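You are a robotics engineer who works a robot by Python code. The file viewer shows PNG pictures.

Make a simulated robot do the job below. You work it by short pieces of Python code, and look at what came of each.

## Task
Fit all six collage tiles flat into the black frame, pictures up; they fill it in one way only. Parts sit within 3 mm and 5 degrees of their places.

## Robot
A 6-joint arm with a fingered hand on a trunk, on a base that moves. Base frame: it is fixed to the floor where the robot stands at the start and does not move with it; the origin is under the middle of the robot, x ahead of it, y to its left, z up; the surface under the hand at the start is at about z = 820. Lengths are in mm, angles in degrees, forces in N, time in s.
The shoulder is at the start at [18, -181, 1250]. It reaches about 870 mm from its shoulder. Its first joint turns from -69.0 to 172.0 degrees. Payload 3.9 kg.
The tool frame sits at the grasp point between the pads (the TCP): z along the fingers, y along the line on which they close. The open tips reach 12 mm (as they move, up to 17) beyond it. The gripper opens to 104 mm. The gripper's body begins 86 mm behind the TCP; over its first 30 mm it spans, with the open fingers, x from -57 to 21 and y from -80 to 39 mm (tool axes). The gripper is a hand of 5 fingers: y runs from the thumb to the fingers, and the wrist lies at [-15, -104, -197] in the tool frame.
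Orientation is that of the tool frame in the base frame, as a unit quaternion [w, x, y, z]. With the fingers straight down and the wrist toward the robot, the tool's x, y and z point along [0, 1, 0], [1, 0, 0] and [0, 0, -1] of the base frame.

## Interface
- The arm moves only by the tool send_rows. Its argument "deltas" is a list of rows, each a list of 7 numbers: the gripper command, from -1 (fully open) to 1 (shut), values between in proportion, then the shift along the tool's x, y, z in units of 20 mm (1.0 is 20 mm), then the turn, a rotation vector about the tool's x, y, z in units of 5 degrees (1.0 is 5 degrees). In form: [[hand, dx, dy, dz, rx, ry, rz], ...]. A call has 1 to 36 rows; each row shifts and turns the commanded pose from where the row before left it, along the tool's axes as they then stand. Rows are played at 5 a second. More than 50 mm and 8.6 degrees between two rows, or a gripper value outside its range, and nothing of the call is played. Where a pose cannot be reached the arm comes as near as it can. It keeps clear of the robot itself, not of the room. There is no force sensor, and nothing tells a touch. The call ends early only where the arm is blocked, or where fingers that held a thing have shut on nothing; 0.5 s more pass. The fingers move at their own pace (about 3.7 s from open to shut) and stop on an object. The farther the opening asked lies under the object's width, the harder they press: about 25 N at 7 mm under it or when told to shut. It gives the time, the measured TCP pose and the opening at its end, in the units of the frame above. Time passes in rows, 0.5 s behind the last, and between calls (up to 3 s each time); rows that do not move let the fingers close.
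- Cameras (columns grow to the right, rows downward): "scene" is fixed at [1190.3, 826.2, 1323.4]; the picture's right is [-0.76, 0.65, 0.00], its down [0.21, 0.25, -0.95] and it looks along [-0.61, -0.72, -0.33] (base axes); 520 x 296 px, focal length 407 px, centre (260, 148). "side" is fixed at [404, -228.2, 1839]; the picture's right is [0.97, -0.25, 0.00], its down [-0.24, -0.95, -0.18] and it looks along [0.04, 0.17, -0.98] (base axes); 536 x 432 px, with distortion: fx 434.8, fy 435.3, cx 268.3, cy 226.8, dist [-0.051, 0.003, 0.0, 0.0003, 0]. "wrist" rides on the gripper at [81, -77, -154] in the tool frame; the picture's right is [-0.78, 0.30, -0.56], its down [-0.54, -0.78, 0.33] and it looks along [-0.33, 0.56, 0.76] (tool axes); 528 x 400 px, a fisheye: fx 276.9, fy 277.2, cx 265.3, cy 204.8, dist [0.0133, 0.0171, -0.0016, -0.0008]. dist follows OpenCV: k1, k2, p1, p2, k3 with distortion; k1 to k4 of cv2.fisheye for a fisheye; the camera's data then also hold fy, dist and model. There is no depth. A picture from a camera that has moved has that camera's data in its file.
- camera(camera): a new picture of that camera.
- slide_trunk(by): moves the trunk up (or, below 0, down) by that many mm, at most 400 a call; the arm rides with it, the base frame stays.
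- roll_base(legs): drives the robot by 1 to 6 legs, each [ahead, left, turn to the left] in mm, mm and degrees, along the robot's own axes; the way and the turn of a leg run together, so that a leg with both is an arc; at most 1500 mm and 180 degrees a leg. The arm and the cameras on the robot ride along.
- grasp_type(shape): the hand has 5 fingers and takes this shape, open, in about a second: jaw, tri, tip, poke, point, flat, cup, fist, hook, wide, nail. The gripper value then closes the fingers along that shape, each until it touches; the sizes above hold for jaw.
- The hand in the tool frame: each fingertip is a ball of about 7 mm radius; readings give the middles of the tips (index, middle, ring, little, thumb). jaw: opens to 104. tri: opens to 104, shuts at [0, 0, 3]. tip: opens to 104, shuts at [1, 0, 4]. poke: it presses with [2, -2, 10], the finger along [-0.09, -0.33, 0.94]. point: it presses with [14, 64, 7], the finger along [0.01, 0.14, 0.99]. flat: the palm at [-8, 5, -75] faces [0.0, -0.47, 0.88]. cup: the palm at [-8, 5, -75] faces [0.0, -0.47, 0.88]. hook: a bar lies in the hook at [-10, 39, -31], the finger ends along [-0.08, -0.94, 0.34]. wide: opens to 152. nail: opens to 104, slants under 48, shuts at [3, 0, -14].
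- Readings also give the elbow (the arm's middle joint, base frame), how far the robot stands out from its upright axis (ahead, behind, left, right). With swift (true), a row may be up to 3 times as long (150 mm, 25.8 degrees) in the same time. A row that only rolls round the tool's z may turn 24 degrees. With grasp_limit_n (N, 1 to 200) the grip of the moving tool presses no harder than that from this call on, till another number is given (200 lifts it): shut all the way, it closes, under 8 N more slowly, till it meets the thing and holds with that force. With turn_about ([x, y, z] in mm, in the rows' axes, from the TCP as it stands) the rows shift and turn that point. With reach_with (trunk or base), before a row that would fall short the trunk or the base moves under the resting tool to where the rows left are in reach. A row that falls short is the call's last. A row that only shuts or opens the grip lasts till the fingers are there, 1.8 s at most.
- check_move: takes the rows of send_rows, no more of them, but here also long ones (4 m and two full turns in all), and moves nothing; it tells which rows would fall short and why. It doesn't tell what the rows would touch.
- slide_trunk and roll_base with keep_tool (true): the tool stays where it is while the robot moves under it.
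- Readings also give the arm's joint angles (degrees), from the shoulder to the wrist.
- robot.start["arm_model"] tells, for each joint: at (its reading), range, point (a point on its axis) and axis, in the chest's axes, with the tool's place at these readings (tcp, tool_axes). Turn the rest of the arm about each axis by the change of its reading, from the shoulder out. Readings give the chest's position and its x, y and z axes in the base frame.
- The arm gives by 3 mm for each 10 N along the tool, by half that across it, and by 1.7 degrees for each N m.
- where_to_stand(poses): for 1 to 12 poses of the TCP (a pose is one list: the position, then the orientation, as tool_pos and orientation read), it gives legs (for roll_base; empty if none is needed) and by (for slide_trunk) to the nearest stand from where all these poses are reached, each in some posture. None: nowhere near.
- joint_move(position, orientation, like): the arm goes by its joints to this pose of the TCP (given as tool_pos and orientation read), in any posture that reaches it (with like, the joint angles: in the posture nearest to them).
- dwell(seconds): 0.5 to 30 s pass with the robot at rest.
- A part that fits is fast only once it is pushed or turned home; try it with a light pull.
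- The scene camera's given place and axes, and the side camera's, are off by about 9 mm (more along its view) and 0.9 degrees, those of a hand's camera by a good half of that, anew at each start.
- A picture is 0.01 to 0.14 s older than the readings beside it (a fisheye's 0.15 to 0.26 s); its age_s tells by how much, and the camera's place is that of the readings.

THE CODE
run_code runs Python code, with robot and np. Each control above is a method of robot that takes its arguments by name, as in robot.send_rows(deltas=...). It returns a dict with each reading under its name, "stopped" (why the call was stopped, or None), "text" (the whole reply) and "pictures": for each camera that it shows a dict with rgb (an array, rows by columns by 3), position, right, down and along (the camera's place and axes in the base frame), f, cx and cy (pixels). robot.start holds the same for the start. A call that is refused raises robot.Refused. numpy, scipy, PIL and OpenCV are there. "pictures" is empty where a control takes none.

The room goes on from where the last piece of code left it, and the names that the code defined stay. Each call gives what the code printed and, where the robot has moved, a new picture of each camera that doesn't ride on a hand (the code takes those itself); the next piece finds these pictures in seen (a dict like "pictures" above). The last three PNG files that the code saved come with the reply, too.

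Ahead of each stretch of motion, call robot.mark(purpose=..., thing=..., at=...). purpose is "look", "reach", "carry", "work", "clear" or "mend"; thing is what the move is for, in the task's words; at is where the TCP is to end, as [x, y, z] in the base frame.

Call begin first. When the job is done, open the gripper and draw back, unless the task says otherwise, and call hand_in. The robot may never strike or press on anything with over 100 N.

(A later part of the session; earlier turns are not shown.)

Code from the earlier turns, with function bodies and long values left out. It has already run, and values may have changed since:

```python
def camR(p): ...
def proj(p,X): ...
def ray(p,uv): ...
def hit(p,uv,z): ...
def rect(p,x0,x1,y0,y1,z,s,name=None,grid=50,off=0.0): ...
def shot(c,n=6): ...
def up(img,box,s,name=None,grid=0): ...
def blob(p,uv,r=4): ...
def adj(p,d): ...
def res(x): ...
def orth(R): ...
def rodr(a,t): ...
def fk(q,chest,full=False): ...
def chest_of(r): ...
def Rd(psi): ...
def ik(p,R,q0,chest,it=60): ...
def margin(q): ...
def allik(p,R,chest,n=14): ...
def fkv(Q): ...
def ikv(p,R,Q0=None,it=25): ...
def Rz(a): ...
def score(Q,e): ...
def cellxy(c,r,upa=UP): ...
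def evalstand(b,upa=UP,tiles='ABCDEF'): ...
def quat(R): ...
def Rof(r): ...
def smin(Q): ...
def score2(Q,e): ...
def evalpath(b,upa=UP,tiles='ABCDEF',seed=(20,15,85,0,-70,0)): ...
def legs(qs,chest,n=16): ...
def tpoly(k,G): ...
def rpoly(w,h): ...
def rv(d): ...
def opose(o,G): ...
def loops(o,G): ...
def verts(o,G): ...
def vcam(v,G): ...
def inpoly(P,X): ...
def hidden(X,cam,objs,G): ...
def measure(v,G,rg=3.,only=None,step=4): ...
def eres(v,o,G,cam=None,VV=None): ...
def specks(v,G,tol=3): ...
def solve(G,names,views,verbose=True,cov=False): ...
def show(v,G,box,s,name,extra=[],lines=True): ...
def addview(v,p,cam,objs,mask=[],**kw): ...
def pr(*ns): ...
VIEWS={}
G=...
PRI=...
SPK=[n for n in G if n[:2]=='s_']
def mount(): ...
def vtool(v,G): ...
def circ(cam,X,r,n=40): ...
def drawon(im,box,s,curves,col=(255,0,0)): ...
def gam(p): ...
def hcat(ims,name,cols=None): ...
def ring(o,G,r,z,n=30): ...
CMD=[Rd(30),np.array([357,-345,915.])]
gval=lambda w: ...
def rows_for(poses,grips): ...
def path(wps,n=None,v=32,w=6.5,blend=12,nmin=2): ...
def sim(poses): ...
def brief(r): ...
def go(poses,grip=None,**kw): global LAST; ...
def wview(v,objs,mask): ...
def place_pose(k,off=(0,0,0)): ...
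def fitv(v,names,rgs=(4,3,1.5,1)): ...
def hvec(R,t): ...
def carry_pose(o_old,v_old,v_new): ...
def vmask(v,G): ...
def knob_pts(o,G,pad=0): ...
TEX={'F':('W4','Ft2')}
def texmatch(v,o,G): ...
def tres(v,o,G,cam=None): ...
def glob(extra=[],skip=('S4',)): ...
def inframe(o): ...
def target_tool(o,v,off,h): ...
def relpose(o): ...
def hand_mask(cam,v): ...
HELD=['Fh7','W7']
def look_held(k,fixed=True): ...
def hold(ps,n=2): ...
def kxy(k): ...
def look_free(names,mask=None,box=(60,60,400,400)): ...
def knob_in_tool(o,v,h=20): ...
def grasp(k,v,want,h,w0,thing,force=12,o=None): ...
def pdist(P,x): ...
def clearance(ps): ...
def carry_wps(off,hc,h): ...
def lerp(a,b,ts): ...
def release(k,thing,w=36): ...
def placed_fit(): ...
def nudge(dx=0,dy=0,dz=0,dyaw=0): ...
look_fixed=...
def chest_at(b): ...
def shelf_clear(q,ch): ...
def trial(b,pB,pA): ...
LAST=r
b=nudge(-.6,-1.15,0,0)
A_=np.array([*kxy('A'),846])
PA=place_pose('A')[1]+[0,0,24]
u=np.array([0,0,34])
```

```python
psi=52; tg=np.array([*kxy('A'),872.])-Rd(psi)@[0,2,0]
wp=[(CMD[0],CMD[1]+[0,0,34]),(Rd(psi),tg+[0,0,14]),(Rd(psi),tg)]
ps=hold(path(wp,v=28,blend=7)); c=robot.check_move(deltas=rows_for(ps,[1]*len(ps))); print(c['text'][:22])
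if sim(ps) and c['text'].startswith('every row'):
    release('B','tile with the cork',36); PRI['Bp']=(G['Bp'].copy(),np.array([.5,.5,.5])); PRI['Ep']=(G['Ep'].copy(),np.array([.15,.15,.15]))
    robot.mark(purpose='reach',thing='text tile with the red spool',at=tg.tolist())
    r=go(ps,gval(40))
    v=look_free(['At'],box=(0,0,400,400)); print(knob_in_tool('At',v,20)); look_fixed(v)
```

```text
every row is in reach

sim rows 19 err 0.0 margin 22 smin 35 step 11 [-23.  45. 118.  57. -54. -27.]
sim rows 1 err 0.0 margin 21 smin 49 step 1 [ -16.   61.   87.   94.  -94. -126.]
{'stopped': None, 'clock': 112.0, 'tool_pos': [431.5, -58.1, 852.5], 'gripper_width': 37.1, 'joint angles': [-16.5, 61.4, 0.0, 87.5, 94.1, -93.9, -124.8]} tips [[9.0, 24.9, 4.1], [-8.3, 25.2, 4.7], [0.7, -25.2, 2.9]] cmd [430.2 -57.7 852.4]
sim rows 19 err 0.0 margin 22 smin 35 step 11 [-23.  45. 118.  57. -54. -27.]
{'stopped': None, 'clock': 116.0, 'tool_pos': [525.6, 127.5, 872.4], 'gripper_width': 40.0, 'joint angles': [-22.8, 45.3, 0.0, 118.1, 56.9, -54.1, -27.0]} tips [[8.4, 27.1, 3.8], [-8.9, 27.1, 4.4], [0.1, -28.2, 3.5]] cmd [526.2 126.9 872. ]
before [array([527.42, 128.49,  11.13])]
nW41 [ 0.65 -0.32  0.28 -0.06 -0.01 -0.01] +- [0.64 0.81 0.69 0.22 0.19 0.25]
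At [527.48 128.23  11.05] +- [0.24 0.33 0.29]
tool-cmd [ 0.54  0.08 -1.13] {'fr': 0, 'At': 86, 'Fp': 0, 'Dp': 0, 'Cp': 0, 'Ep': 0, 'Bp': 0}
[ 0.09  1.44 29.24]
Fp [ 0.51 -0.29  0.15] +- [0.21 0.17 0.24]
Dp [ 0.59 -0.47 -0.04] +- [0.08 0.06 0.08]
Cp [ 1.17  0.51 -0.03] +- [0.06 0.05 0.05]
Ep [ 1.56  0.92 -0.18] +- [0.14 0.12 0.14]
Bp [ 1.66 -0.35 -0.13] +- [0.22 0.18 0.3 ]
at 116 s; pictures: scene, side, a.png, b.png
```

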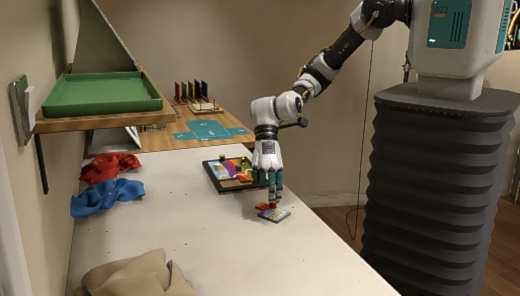

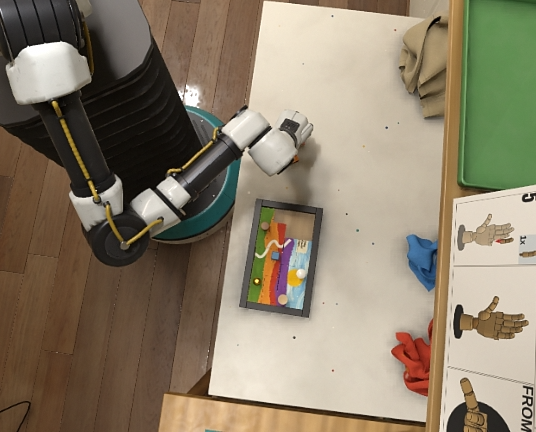

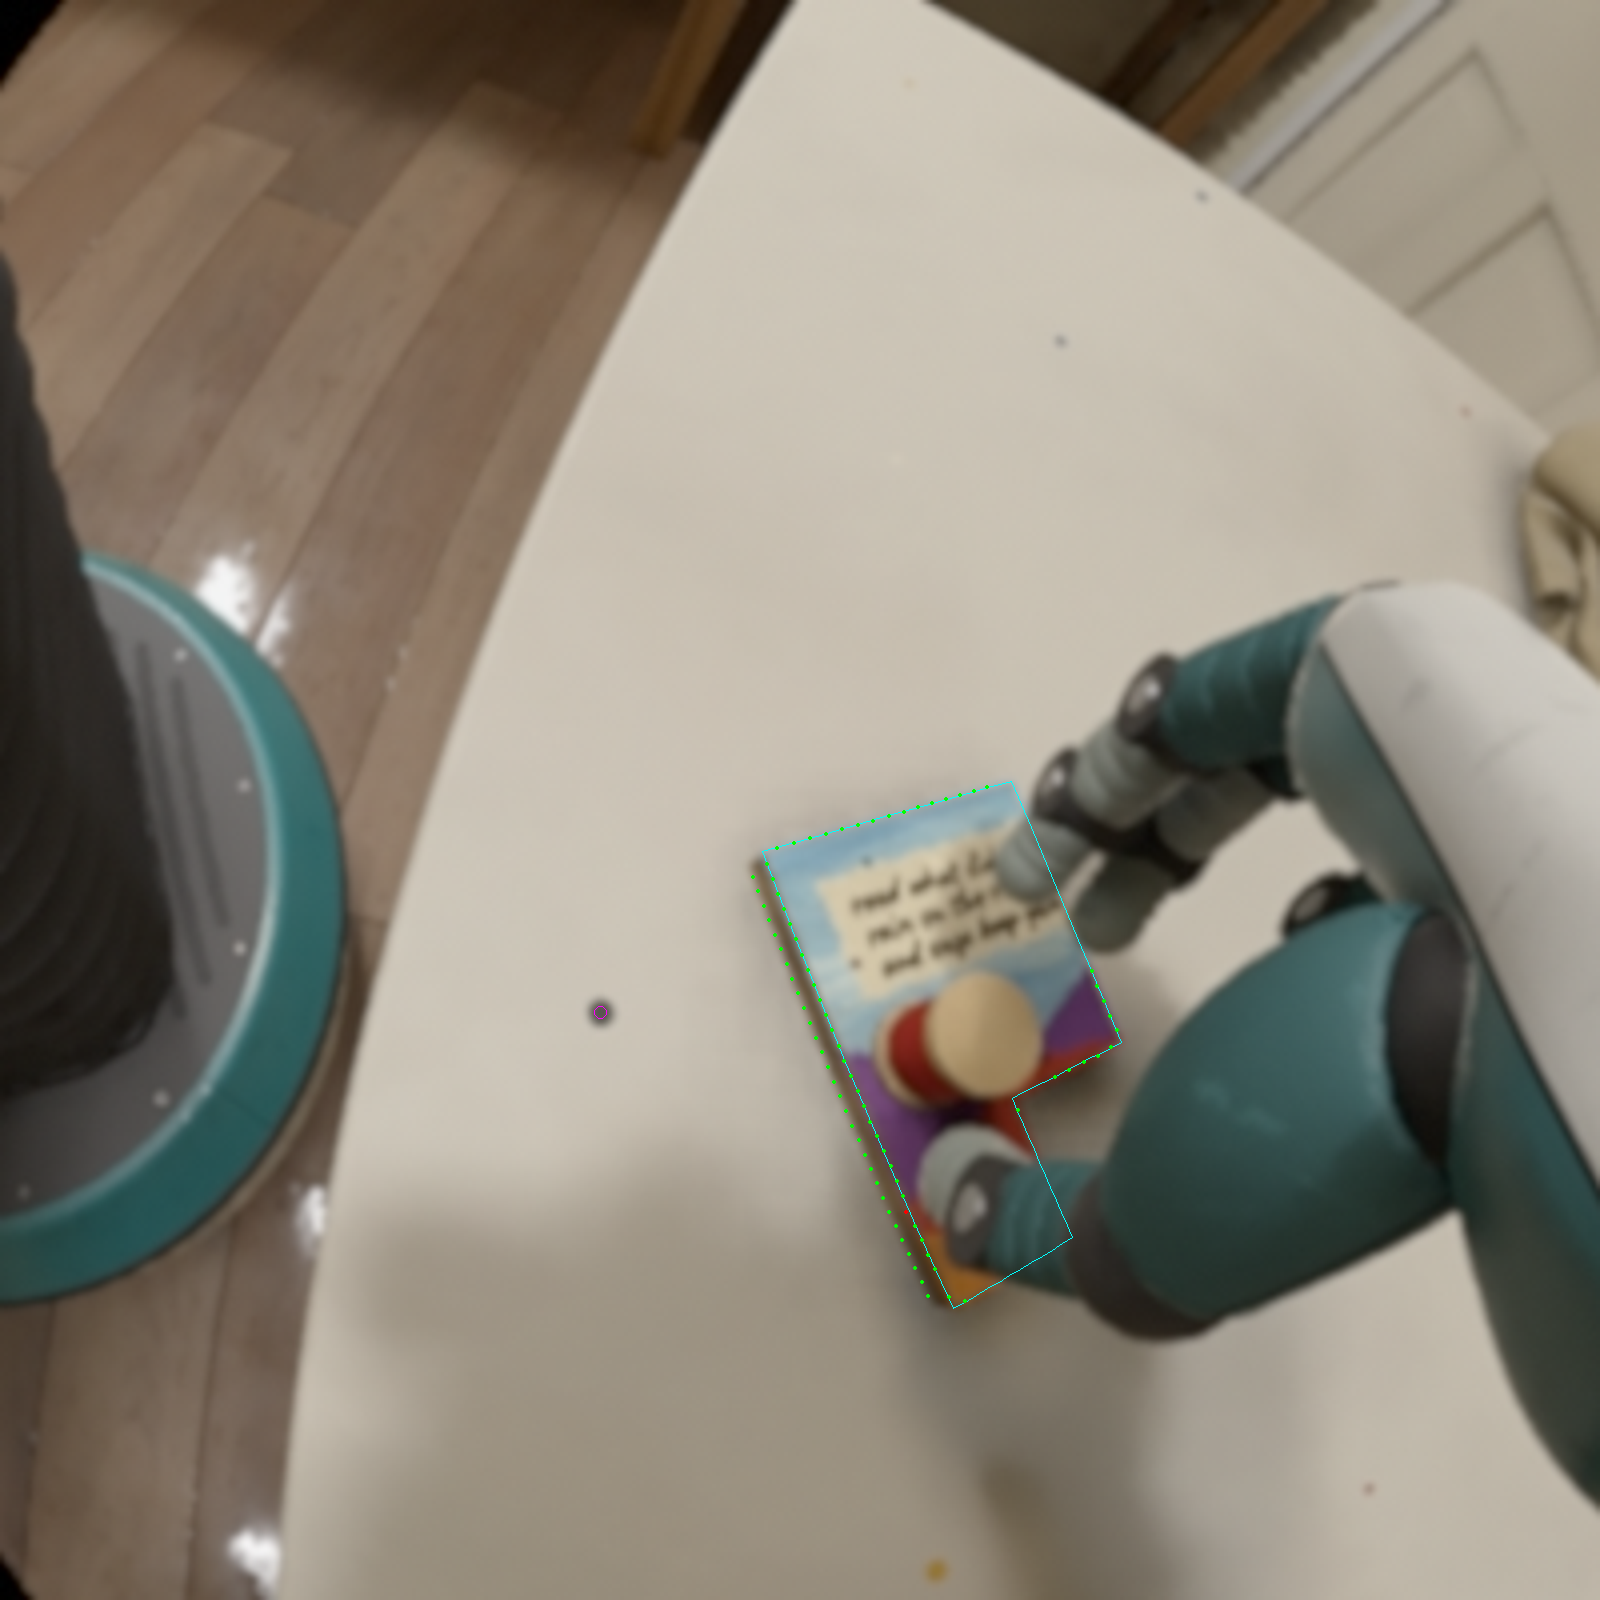

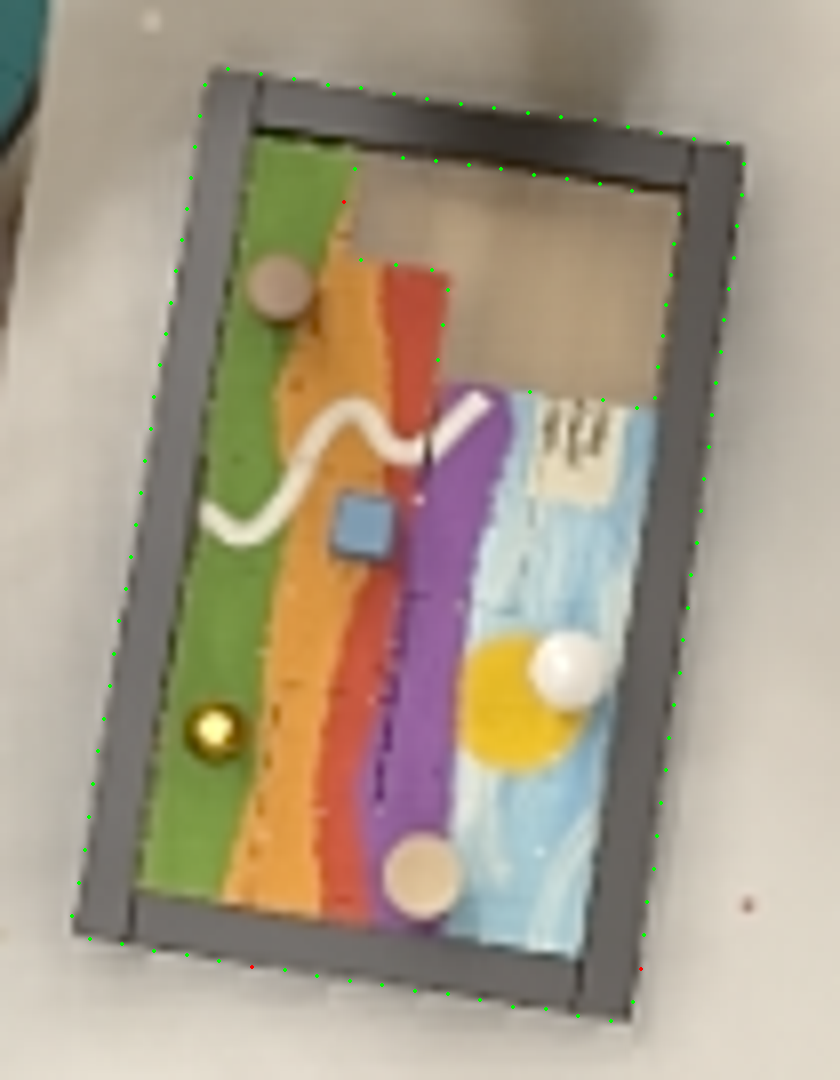

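```python
for nm,u in (('s_b3',(265,85)),('s_b4',(300,49)),('s_r4',(342,372))):
    G[nm]=hit(vcam('W41',G),blob(VIEWS['W41']['p'],u,4)[0],G['zt'][0])[0,:2]; SPK.append(nm)
vs=['W41','W1','W2','S3','W18','W12']
for it in range(2):
    for v in vs: specks(v,G,2.5); VIEWS[v]['sp'].pop('s_r2',None); measure(v,G,1)
    for v in ('W1','W2','S3'): VIEWS[v]['sp'].pop('s_r4',None)
    VIEWS['W41']['sp']['s_or']=blob(VIEWS['W41']['p'],(234,392),5)[0]
    solve(G,['At','nW41','s_b3','s_b4','s_r4','s_d2'],vs,it==1)
pr('At','nW41'); print(list(VIEWS['W41']['sp']),knob_in_tool('At','W41',21))
TEX['A']=('W41','At')
grasp('A','W41',np.array([0.1,2.1,3.5]),20.5,30,'text tile with the red spool')
```

```text
cost 97.0 1420
At [527.4  128.19  11.1 ] +- [0.1  0.13 0.11]
nW41 [ 0.37 -0.41 -0.05 -0.05 -0.09  0.03] +- [0.34 0.39 0.36 0.08 0.1  0.07]
['s_d2', 's_b3', 's_b4', 's_r4', 's_or'] [ 0.12  1.36 28.06]
sim rows 8 err 0.0 margin 27 smin 64 step 2 [-21.  41. 113.  57. -55. -33.]
{'stopped': None, 'clock': 119.1, 'tool_pos': [527.0, 128.1, 847.9], 'gripper_width': 11.8, 'joint angles': [-21.1, 40.7, 0.0, 113.9, 56.2, -54.9, -32.2]} tips [[8.9, 12.3, 4.3], [-9.6, 12.5, 3.9], [0.4, -13.2, 3.0]] cmd [525.7 126.3 846.9]
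[527.4  128.19  11.1 ] [526.85 127.07 822.28  -0.29   0.36   9.14] [0.16 0.07 0.25 0.22 0.33 0.12] knob [0.83 1.52 3.33] corners z [0.56 0.94 0.72 0.59 0.37 0.12]
at 119 s; pictures: scene, side, a.png
```

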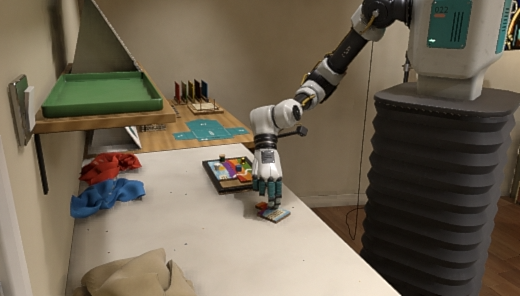

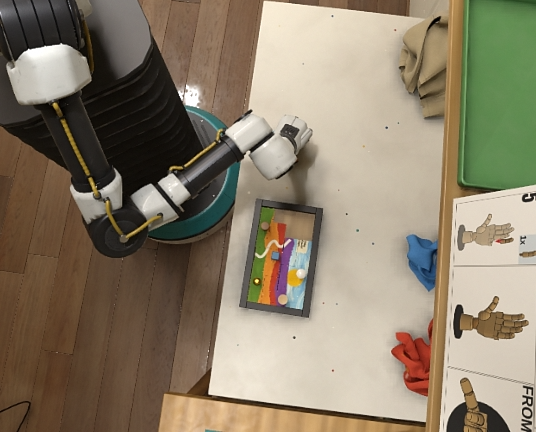

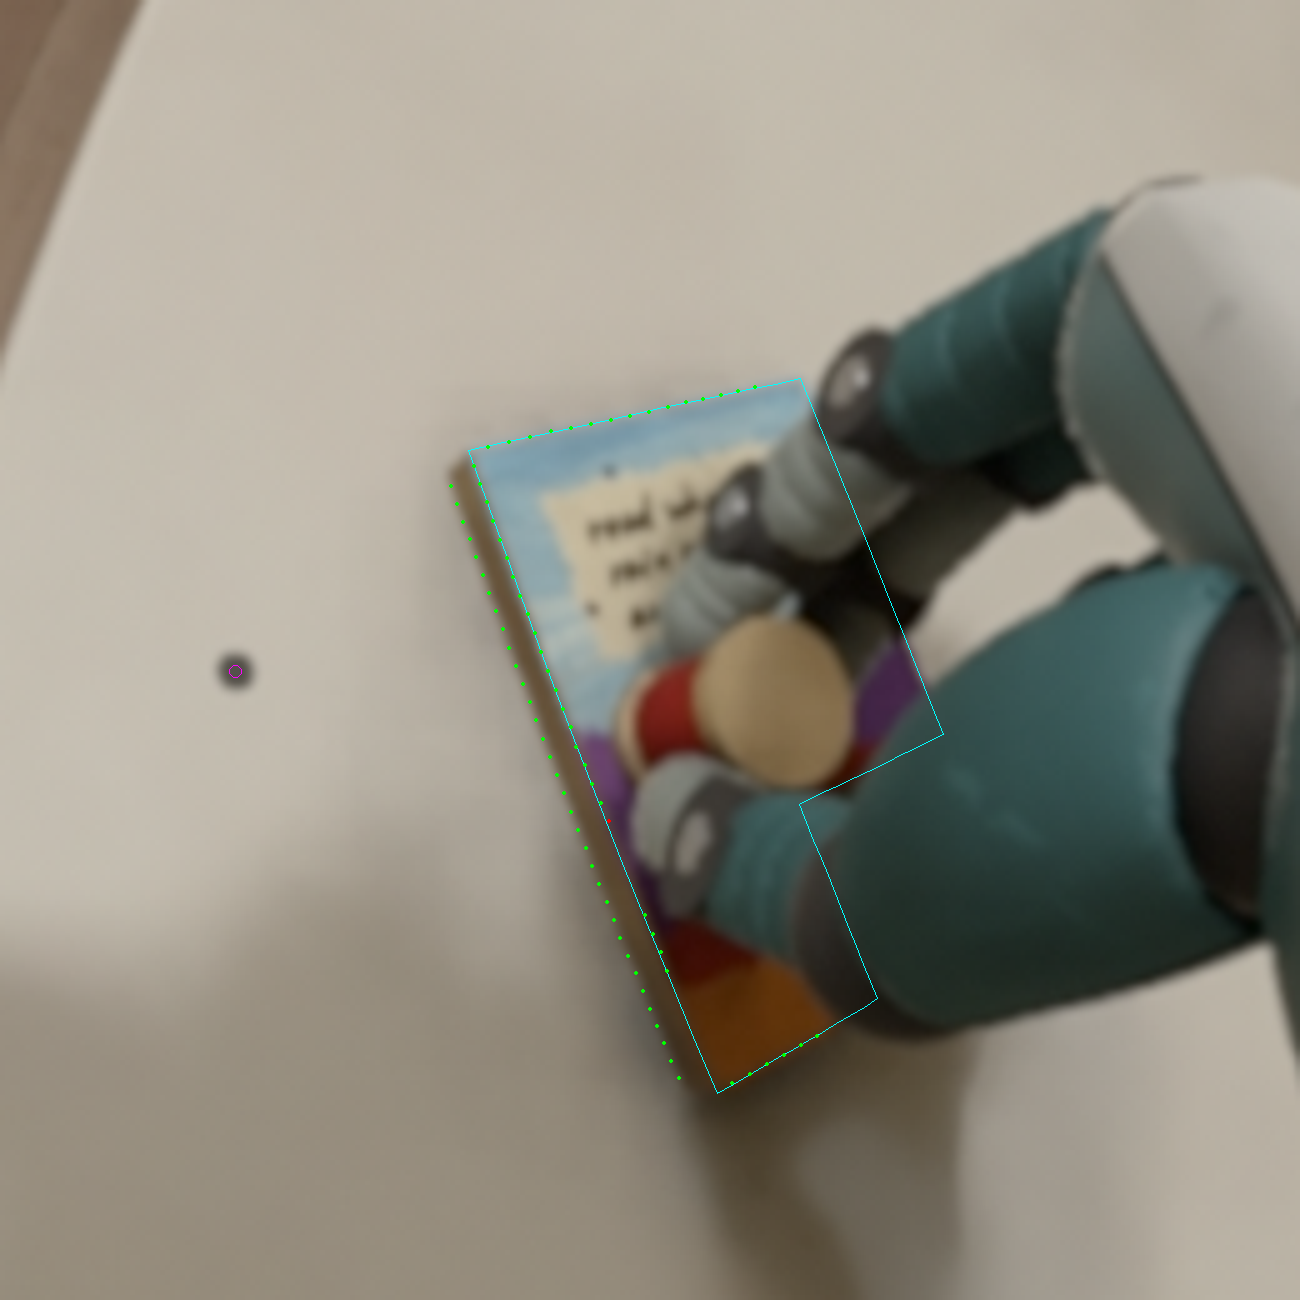

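```python
wp=carry_wps((.55,-.25,0),26,13.5); cl=clearance(path(wp,n=100,blend=7)); print(cl)
ps=hold(path(wp,v=26,w=6.5,blend=7)); c=robot.check_move(deltas=rows_for(ps,[1]*len(ps))); print(c['text'][:22],len(ps))
if min(cl.values())>4 and c['text'].startswith('every row'):
    robot.mark(purpose='carry',thing='text tile with the red spool',at=wp[-1][1].tolist())
    go(ps); look_held('A'); placed_fit(); show(HELD[1],G,(120,60,420,400),4.5,'a.png')
```

```text
{'Fp': 111.7, 'Dp': 132.1, 'Cp': 69.4, 'Ep': 38.5, 'Bp': 11.6}
every row is in reach
 26
sim rows 26 err 0.0 margin 23 smin 49 step 10 [-24.  36. 110.  -5. -85.  96.]
{'stopped': None, 'clock': 124.5, 'tool_pos': [499.6, -50.0, 867.3], 'gripper_width': 11.8, 'joint angles': [-24.4, 36.5, 0.0, 110.7, -4.3, -86.0, 96.6]} tips [[8.9, 12.3, 4.3], [-9.6, 12.5, 3.9], [0.4, -13.2, 3.0]] cmd [501.3 -49.7 866.8]
as carried [ 0.18 -2.61 14.4  -0.36  0.23  0.02]
rel [-0.54 -2.72 15.03 -0.1   1.53 -0.03] +- [0.1  0.22 0.33 0.4  0.39 0.17] ntex 80 rms 0.28
[[-111.88 -111.93  -80.73  -80.72  -48.8   -48.77]
 [  60.77  -34.28  -34.3    -2.37   -2.39   60.74]
 [  15.37   15.53   14.7    14.64   13.79   13.68]]
tool-cmd [-0.96  0.23  0.06] n [-0.23 -0.54  0.66 -0.04 -0.03  0.04]
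Fp [ 0.51 -0.3   0.17] +- [0.2  0.17 0.24]
Dp [ 0.59 -0.47 -0.04] +- [0.08 0.06 0.08]
Cp [ 1.17  0.51 -0.03] +- [0.06 0.05 0.05]
Ep [ 1.47  0.98 -0.13] +- [0.13 0.1  0.14]
Bp [ 1.54 -0.35 -0.19] +- [0.22 0.23 0.34]
rel [-0.55 -2.72 15.02 -0.09  1.52 -0.03]
at 125 s; pictures: scene, side, a.png
```

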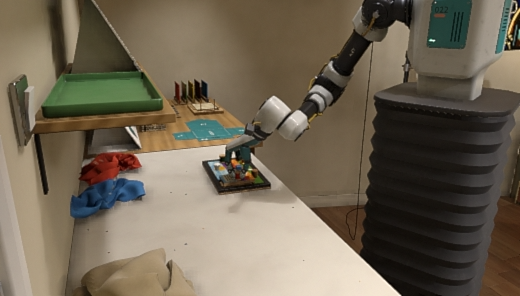

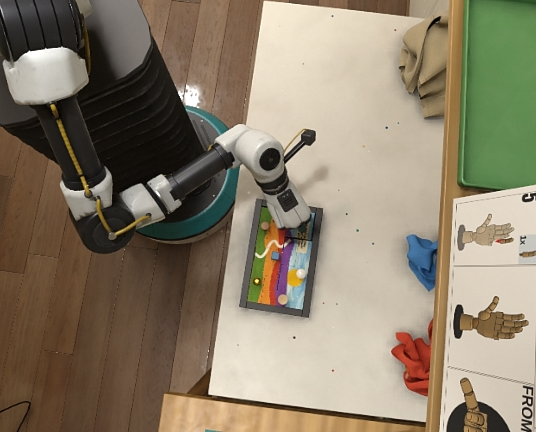

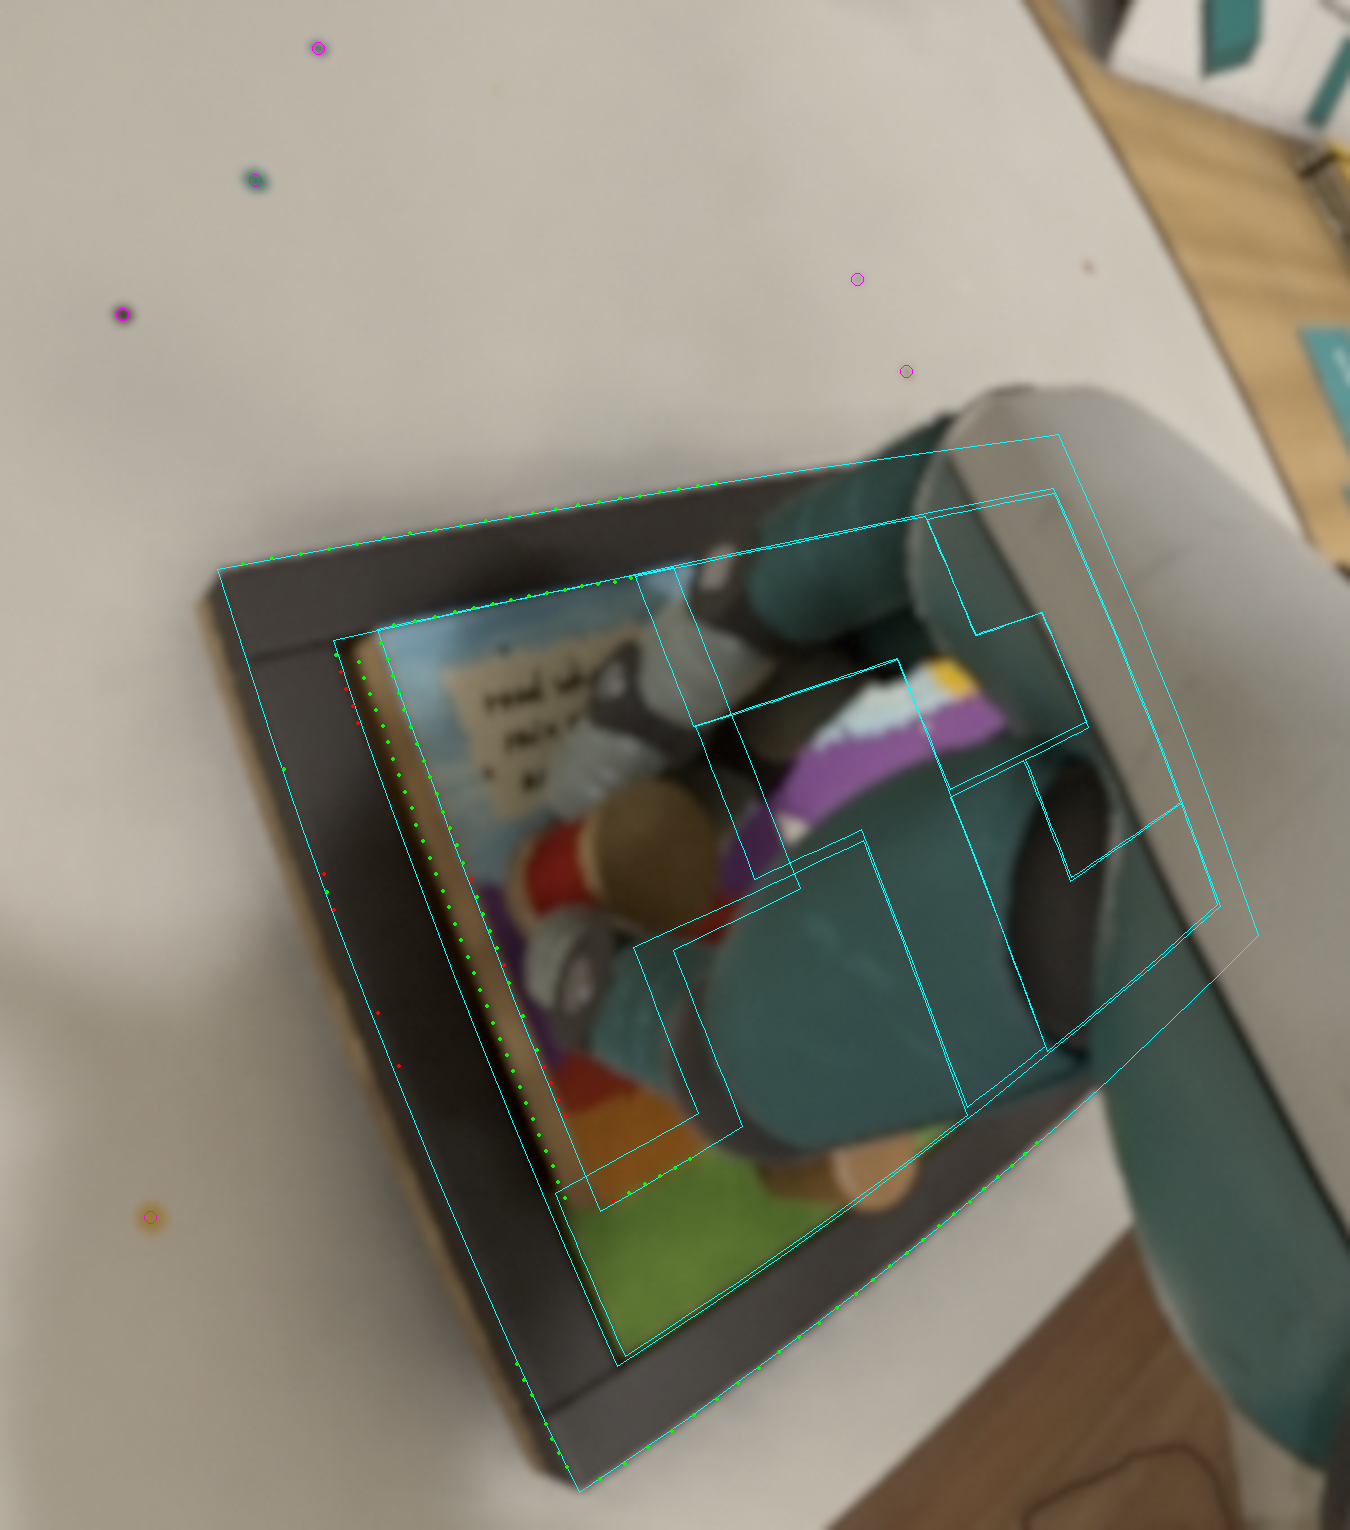

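```python
b=target_tool(*HELD,(.35,-.9,0),11.)
robot.mark(purpose='carry',thing='text tile with the red spool',at=b[1].tolist())
go(hold(path([b],n=3))); look_held('A'); placed_fit(); print(inframe(HELD[0]).T)
```

```text
sim rows 5 err 0.0 margin 29 smin 67 step 2 [-22.  34. 108.  -7. -86.  94.]
{'stopped': None, 'clock': 125.6, 'tool_pos': [502.1, -50.8, 861.9], 'gripper_width': 11.7, 'joint angles': [-22.6, 34.0, 0.0, 108.7, -7.3, -86.2, 94.4]} tips [[8.9, 12.3, 4.3], [-9.6, 12.5, 3.9], [0.4, -13.2, 3.0]] cmd [502.8 -50.6 862.8]
as carried [ 0.42 -0.11 10.53 -0.02 -0.13 -0.03]
rel [ 0.66 -0.1  10.37 -0.18 -0.54  0.01] +- [0.1  0.24 0.35 0.37 0.4  0.18] ntex 77 rms 0.25
[[-110.72 -110.7   -79.5   -79.51  -47.58  -47.6 ]
 [  63.38  -31.67  -31.66    0.26    0.27   63.4 ]
 [  10.08   10.38   10.67   10.57   10.87   10.67]]
tool-cmd [-0.22 -0.09 -0.44] n [-0.84 -0.17  0.56 -0.05  0.01  0.08]
Fp [ 0.49 -0.29  0.17] +- [0.2  0.17 0.24]
Dp [ 0.59 -0.47 -0.04] +- [0.08 0.06 0.08]
Cp [ 1.17  0.51 -0.03] +- [0.06 0.05 0.05]
Ep [ 1.47  1.03 -0.14] +- [0.13 0.09 0.14]
Bp [ 1.49 -0.25 -0.35] +- [0.2  0.13 0.22]
rel [ 0.66 -0.08 10.38 -0.19 -0.55  0.02]
[[-110.72 -110.69  -79.49  -79.5   -47.58  -47.59]
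 [  63.4   -31.65  -31.64    0.28    0.29   63.42]
 [  10.07   10.39   10.69   10.58   10.89   10.68]]
at 126 s; pictures: scene, side, a.png
```

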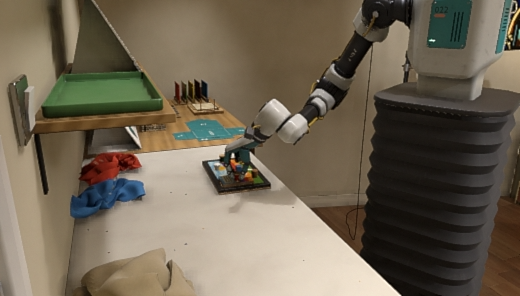

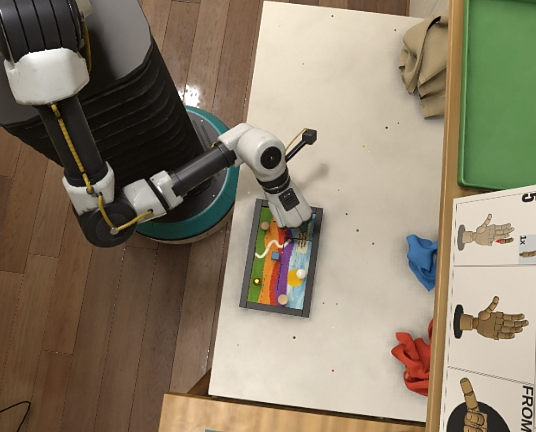

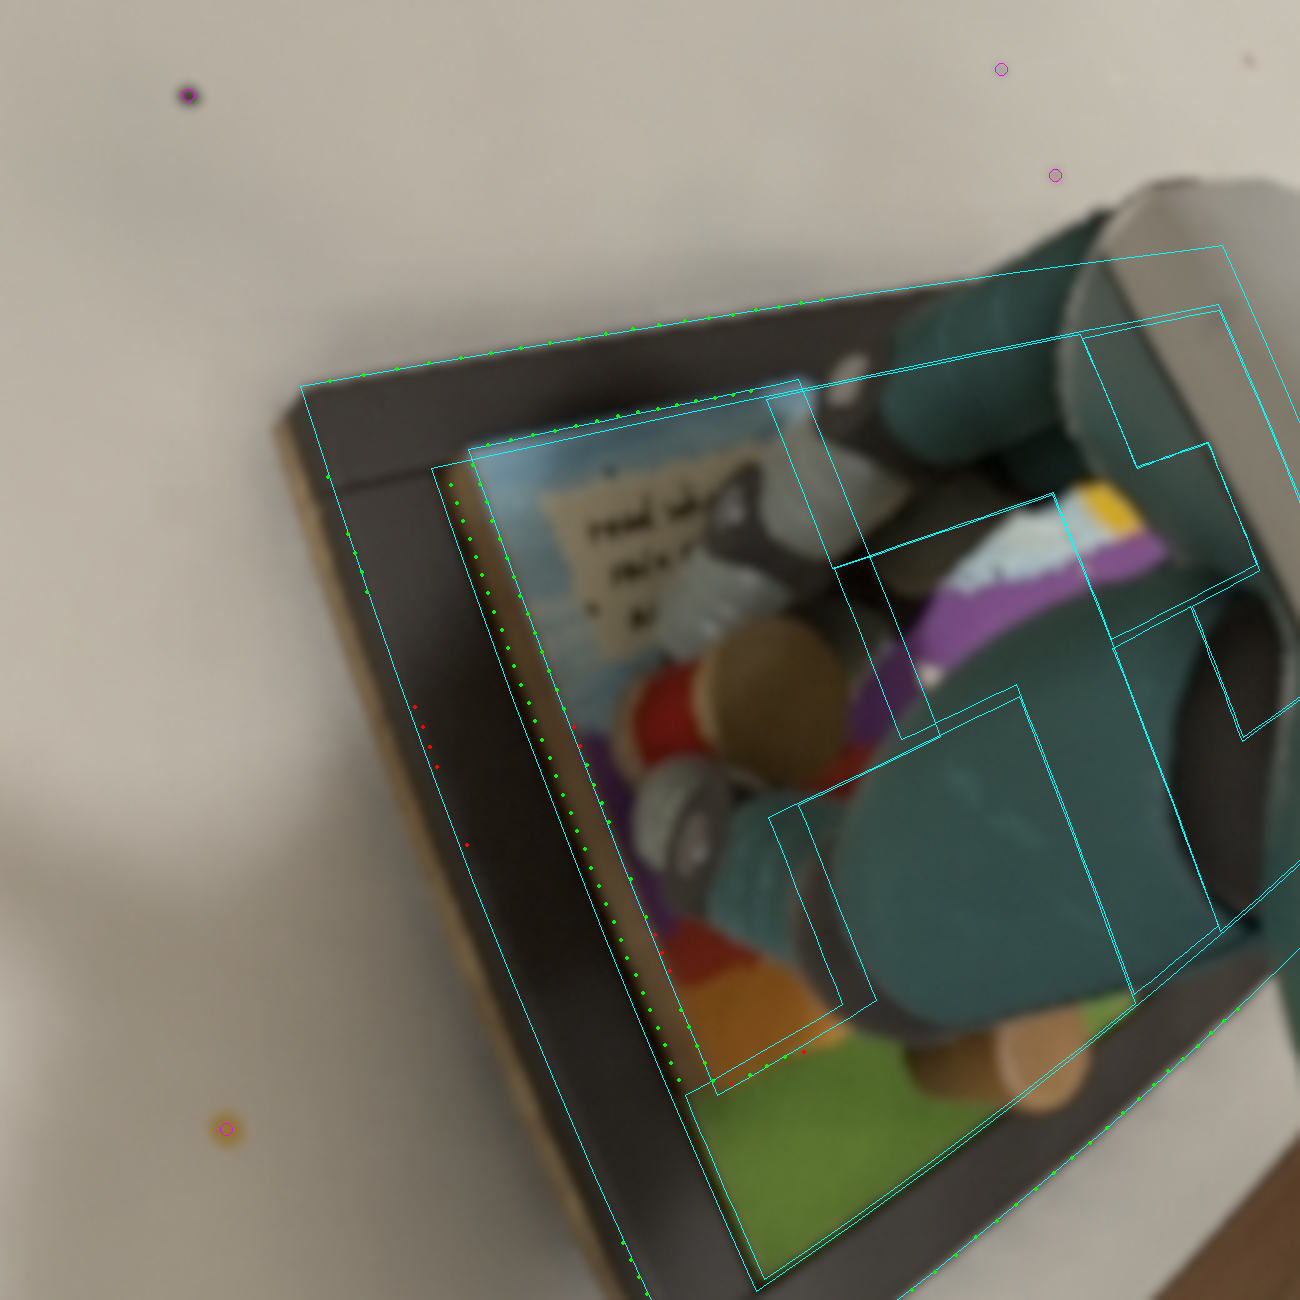

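```python
b=nudge(0,0,-4.6,0)
robot.mark(purpose='carry',thing='text tile with the red spool',at=b[1].tolist())
go(hold(path([b],n=3))); look_held('A'); placed_fit(); print(inframe(HELD[0]).T)
```

```text
sim rows 5 err 0.0 margin 30 smin 71 step 1 [-22.  33. 107.  -8. -85.  94.]
{'stopped': None, 'clock': 126.7, 'tool_pos': [501.6, -49.8, 858.6], 'gripper_width': 11.7, 'joint angles': [-22.5, 33.5, 0.0, 108.0, -7.7, -85.7, 94.2]} tips [[8.9, 12.3, 4.3], [-9.6, 12.5, 3.9], [0.4, -13.2, 3.0]] cmd [502.8 -50.6 858.2]
as carried [ 0.28 -0.61  6.61 -0.19 -0.49  0.01]
rel [ 0.49 -0.63  6.52 -0.47 -1.11 -0.07] +- [0.11 0.29 0.38 0.41 0.47 0.18] ntex 76 rms 0.26
[[-110.81 -110.94  -79.74  -79.7   -47.78  -47.7 ]
 [  62.88  -32.17  -32.21   -0.29   -0.32   62.8 ]
 [   5.83    6.6     7.21    6.95    7.57    7.05]]
tool-cmd [-0.56  0.43  0.39] n [-1.05 -0.48  0.41 -0.01  0.16  0.08]
Fp [ 0.5  -0.29  0.16] +- [0.2  0.17 0.24]
Dp [ 0.59 -0.47 -0.04] +- [0.08 0.06 0.08]
Cp [ 1.17  0.51 -0.03] +- [0.06 0.05 0.05]
Ep [ 1.43  1.04 -0.11] +- [0.13 0.1  0.14]
Bp [ 1.7  -0.4  -0.09] +- [0.18 0.11 0.17]
rel [ 0.49 -0.63  6.52 -0.46 -1.11 -0.07]
[[-110.82 -110.94  -79.74  -79.7   -47.78  -47.7 ]
 [  62.87  -32.18  -32.22   -0.29   -0.33   62.79]
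 [   5.83    6.6     7.2     6.95    7.56    7.05]]
at 127 s; pictures: scene, side, a.png
```

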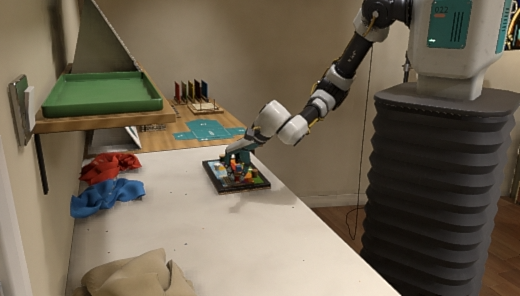

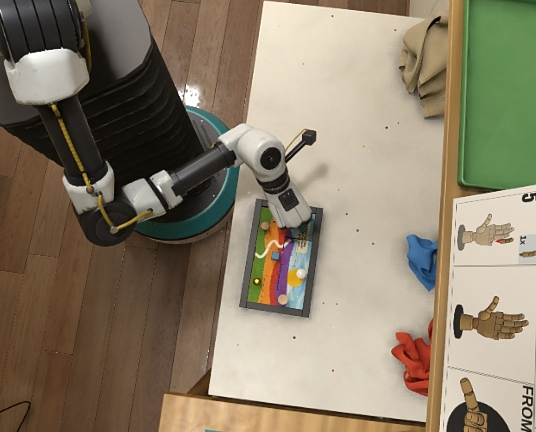

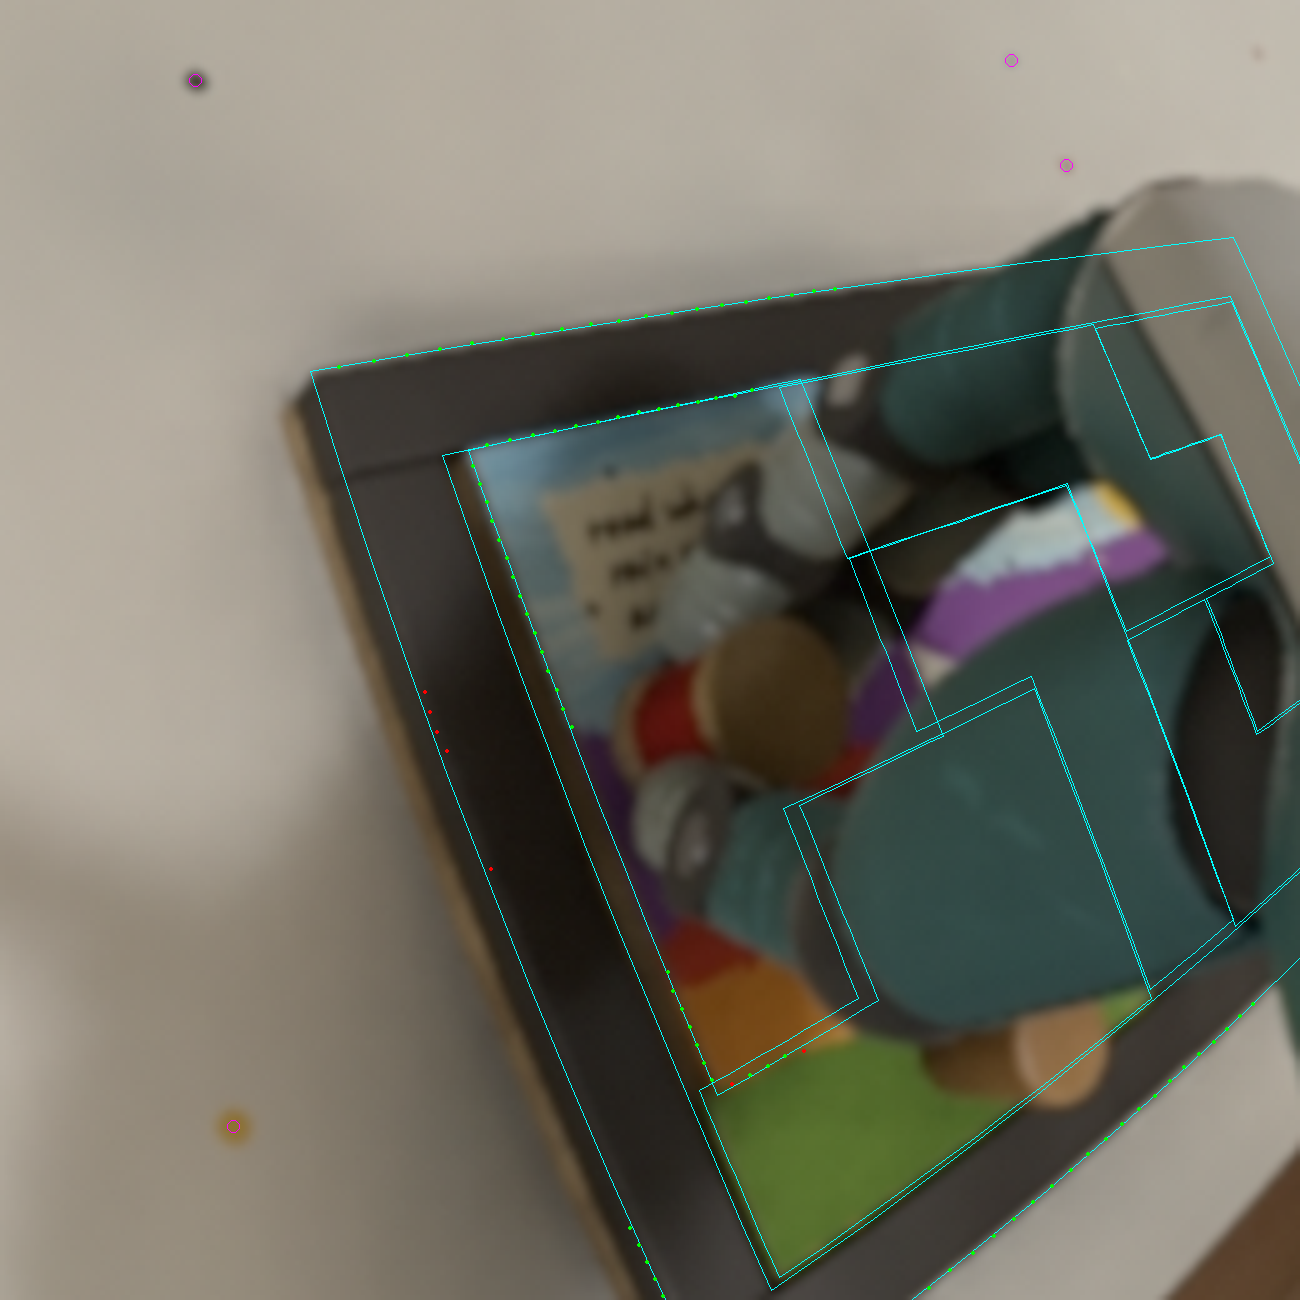

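```python
def pshift(v0,v1,b):
    a_,b_=[np.log(VIEWS[v]['p']['rgb'][b[1]:b[3],b[0]:b[2]].mean(2)+5) for v in (v0,v1)]; gy,gx=np.gradient((a_+b_)/2); yy,xx=np.mgrid[:a_.shape[0],:a_.shape[1]]
    return np.linalg.lstsq(np.stack([-gx,-gy,gx*0+1,xx,yy],-1).reshape(-1,5),(b_-a_).ravel(),rcond=None)[0][:2]
v1=HELD[1]; v0='W%d'%(int(v1[1:])-1); sh=np.array([pshift(v0,v1,b) for b in ((222,205,246,236),(233,243,256,260),(248,230,270,250))]); print(sh)
if abs(sh).max()<.35:
    b=nudge(0,.3,-6.4,0)
    robot.mark(purpose='carry',thing='text tile with the red spool',at=b[1].tolist())
    go(hold(path([b],n=4))); look_held('A'); placed_fit(); print(inframe(HELD[0]).T)
```

```text
[[ 0.04 -0.  ]
 [ 0.11  0.16]
 [-0.01  0.05]]
sim rows 6 err 0.0 margin 30 smin 73 step 1 [-22.  32. 106.  -9. -84.  94.]
{'stopped': None, 'clock': 128.1, 'tool_pos': [502.7, -50.2, 852.5], 'gripper_width': 12.8, 'joint angles': [-21.9, 32.4, 0.0, 106.7, -8.7, -84.8, 93.7]} tips [[9.7, 12.1, 4.1], [-8.5, 13.4, 4.0], [-0.6, -13.4, 1.9]] cmd [503.1 -50.7 851.8]
as carried [-0.48 -0.32  0.8  -0.42 -1.17 -0.09]
rel [ 0.02 -0.31  0.52 -0.15 -0.84  1.35] +- [0.17 0.75 1.15 0.67 0.87 0.27] ntex 78 rms 0.24
[[-112.46 -110.23  -79.04  -79.78  -47.87  -49.36]
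 [  62.79  -32.23  -31.5     0.42    1.17   64.28]
 [   0.16    0.43    0.89    0.79    1.26    1.07]]
tool-cmd [-0.19  1.35  1.07] n [-1.53 -1.39  1.47 -0.03 -0.07 -0.02]
Fp [ 0.51 -0.29  0.17] +- [0.2  0.17 0.24]
Dp [ 0.59 -0.47 -0.04] +- [0.08 0.06 0.08]
Cp [ 1.17  0.51 -0.03] +- [0.06 0.05 0.05]
Ep [ 1.43  1.09 -0.14] +- [0.12 0.09 0.13]
Bp [ 1.39 -0.1  -0.56] +- [0.19 0.1  0.17]
rel [ 0.04 -0.28  0.52 -0.16 -0.84  1.35]
[[-112.44 -110.21  -79.02  -79.76  -47.85  -49.34]
 [  62.82  -32.2   -31.47    0.45    1.2    64.31]
 [   0.14    0.43    0.89    0.79    1.26    1.07]]
at 128 s; pictures: scene, side, a.png
```

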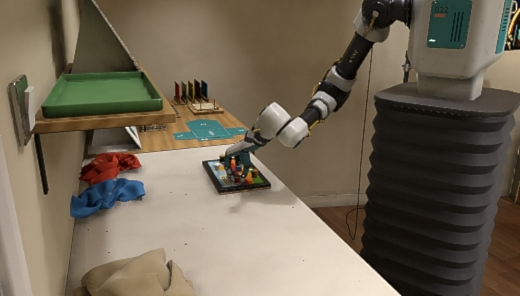

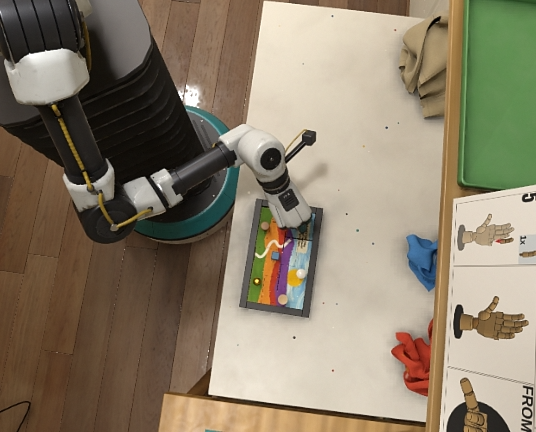

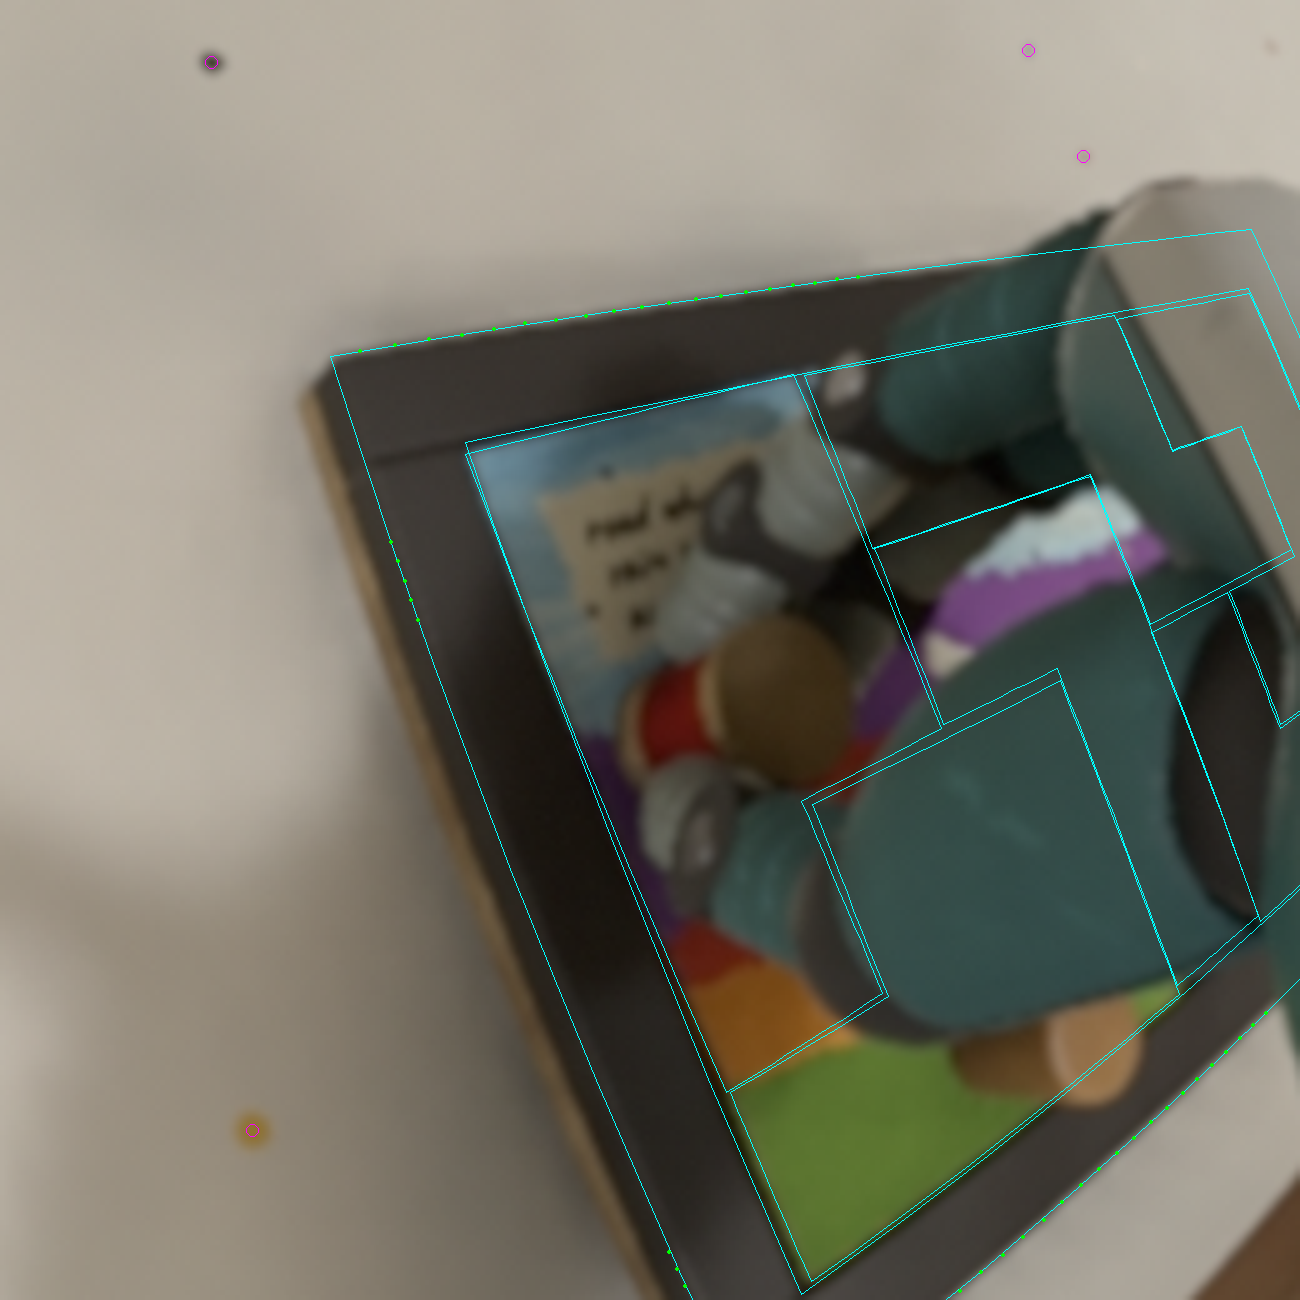

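```python
b=nudge(.4,0,-.8,-1.)
robot.mark(purpose='work',thing='text tile with the red spool',at=b[1].tolist())
go(hold([b])); look_held('A')
end=np.array([560,0,975.]); ps=hold(path([(CMD[0],CMD[1]+[0,0,40]),(Rd(-70),end)],v=28,blend=8)); c=robot.check_move(deltas=rows_for(ps,[-1]*len(ps))); print(c['text'][:22])
if abs(relpose(HELD[0])[2])<1.6 and sim(ps) and c['text'].startswith('every row'):
    release('A','text tile with the red spool',36)
    robot.mark(purpose='clear',thing='text tile with the red spool',at=end.tolist())
    go(ps,[gval(36)]*3+[-1]*(len(ps)-3))
```

```text
sim rows 3 err 0.0 margin 31 smin 76 step 1 [-21.  32. 105.  -9. -84.  94.]
{'stopped': None, 'clock': 128.7, 'tool_pos': [503.1, -50.0, 851.7], 'gripper_width': 12.8, 'joint angles': [-21.5, 32.1, 0.0, 106.4, -8.7, -85.3, 94.3]} tips [[9.7, 12.1, 4.1], [-8.5, 13.4, 4.0], [-0.6, -13.4, 1.9]] cmd [503.  -51.1 851. ]
as carried [ 0.27  0.47 -0.22 -0.12 -0.65  0.38]
rel [ 0.28  0.55 -0.24  0.22 -0.29  0.61] +- [0.18 0.8  1.27 0.71 0.95 0.29] ntex 76 rms 0.25
[[-111.6  -110.59  -79.39  -79.73  -47.81  -48.47]
 [  63.87  -31.18  -30.85    1.07    1.41   64.53]
 [  -0.14   -0.51   -0.35   -0.22   -0.06    0.18]]
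tool-cmd [0.57 1.14 1.13] n [-0.25 -0.64  1.18  0.05 -0.03  0.03]
every row is in reach

sim rows 11 err 0.0 margin 7 smin 53 step 4 [  -5.   31.  117.   -6. -108.   83.]
sim rows 1 err 0.0 margin 31 smin 76 step 1 [-21.  32. 105.  -9. -84.  94.]
{'stopped': None, 'clock': 130.2, 'tool_pos': [502.9, -50.0, 851.7], 'gripper_width': 36.7, 'joint angles': [-21.5, 32.1, 0.0, 106.4, -8.7, -85.3, 94.2]} tips [[8.9, 25.7, 4.4], [-8.3, 25.2, 3.5], [-0.2, -25.4, 3.3]] cmd [503.  -51.1 851. ]
sim rows 11 err 0.0 margin 7 smin 53 step 4 [  -5.   31.  117.   -6. -108.   83.]
{'stopped': None, 'clock': 132.6, 'tool_pos': [559.9, 1.0, 976.8], 'gripper_width': 97.4, 'joint angles': [-5.0, 30.9, 0.0, 118.5, -6.8, -108.7, 82.6]} tips [[8.0, 57.3, 2.9], [-8.4, 59.0, 4.1], [0.2, -59.5, 1.1]] cmd [560.   0. 975.]
at 133 s; pictures: scene, side, a.png
```

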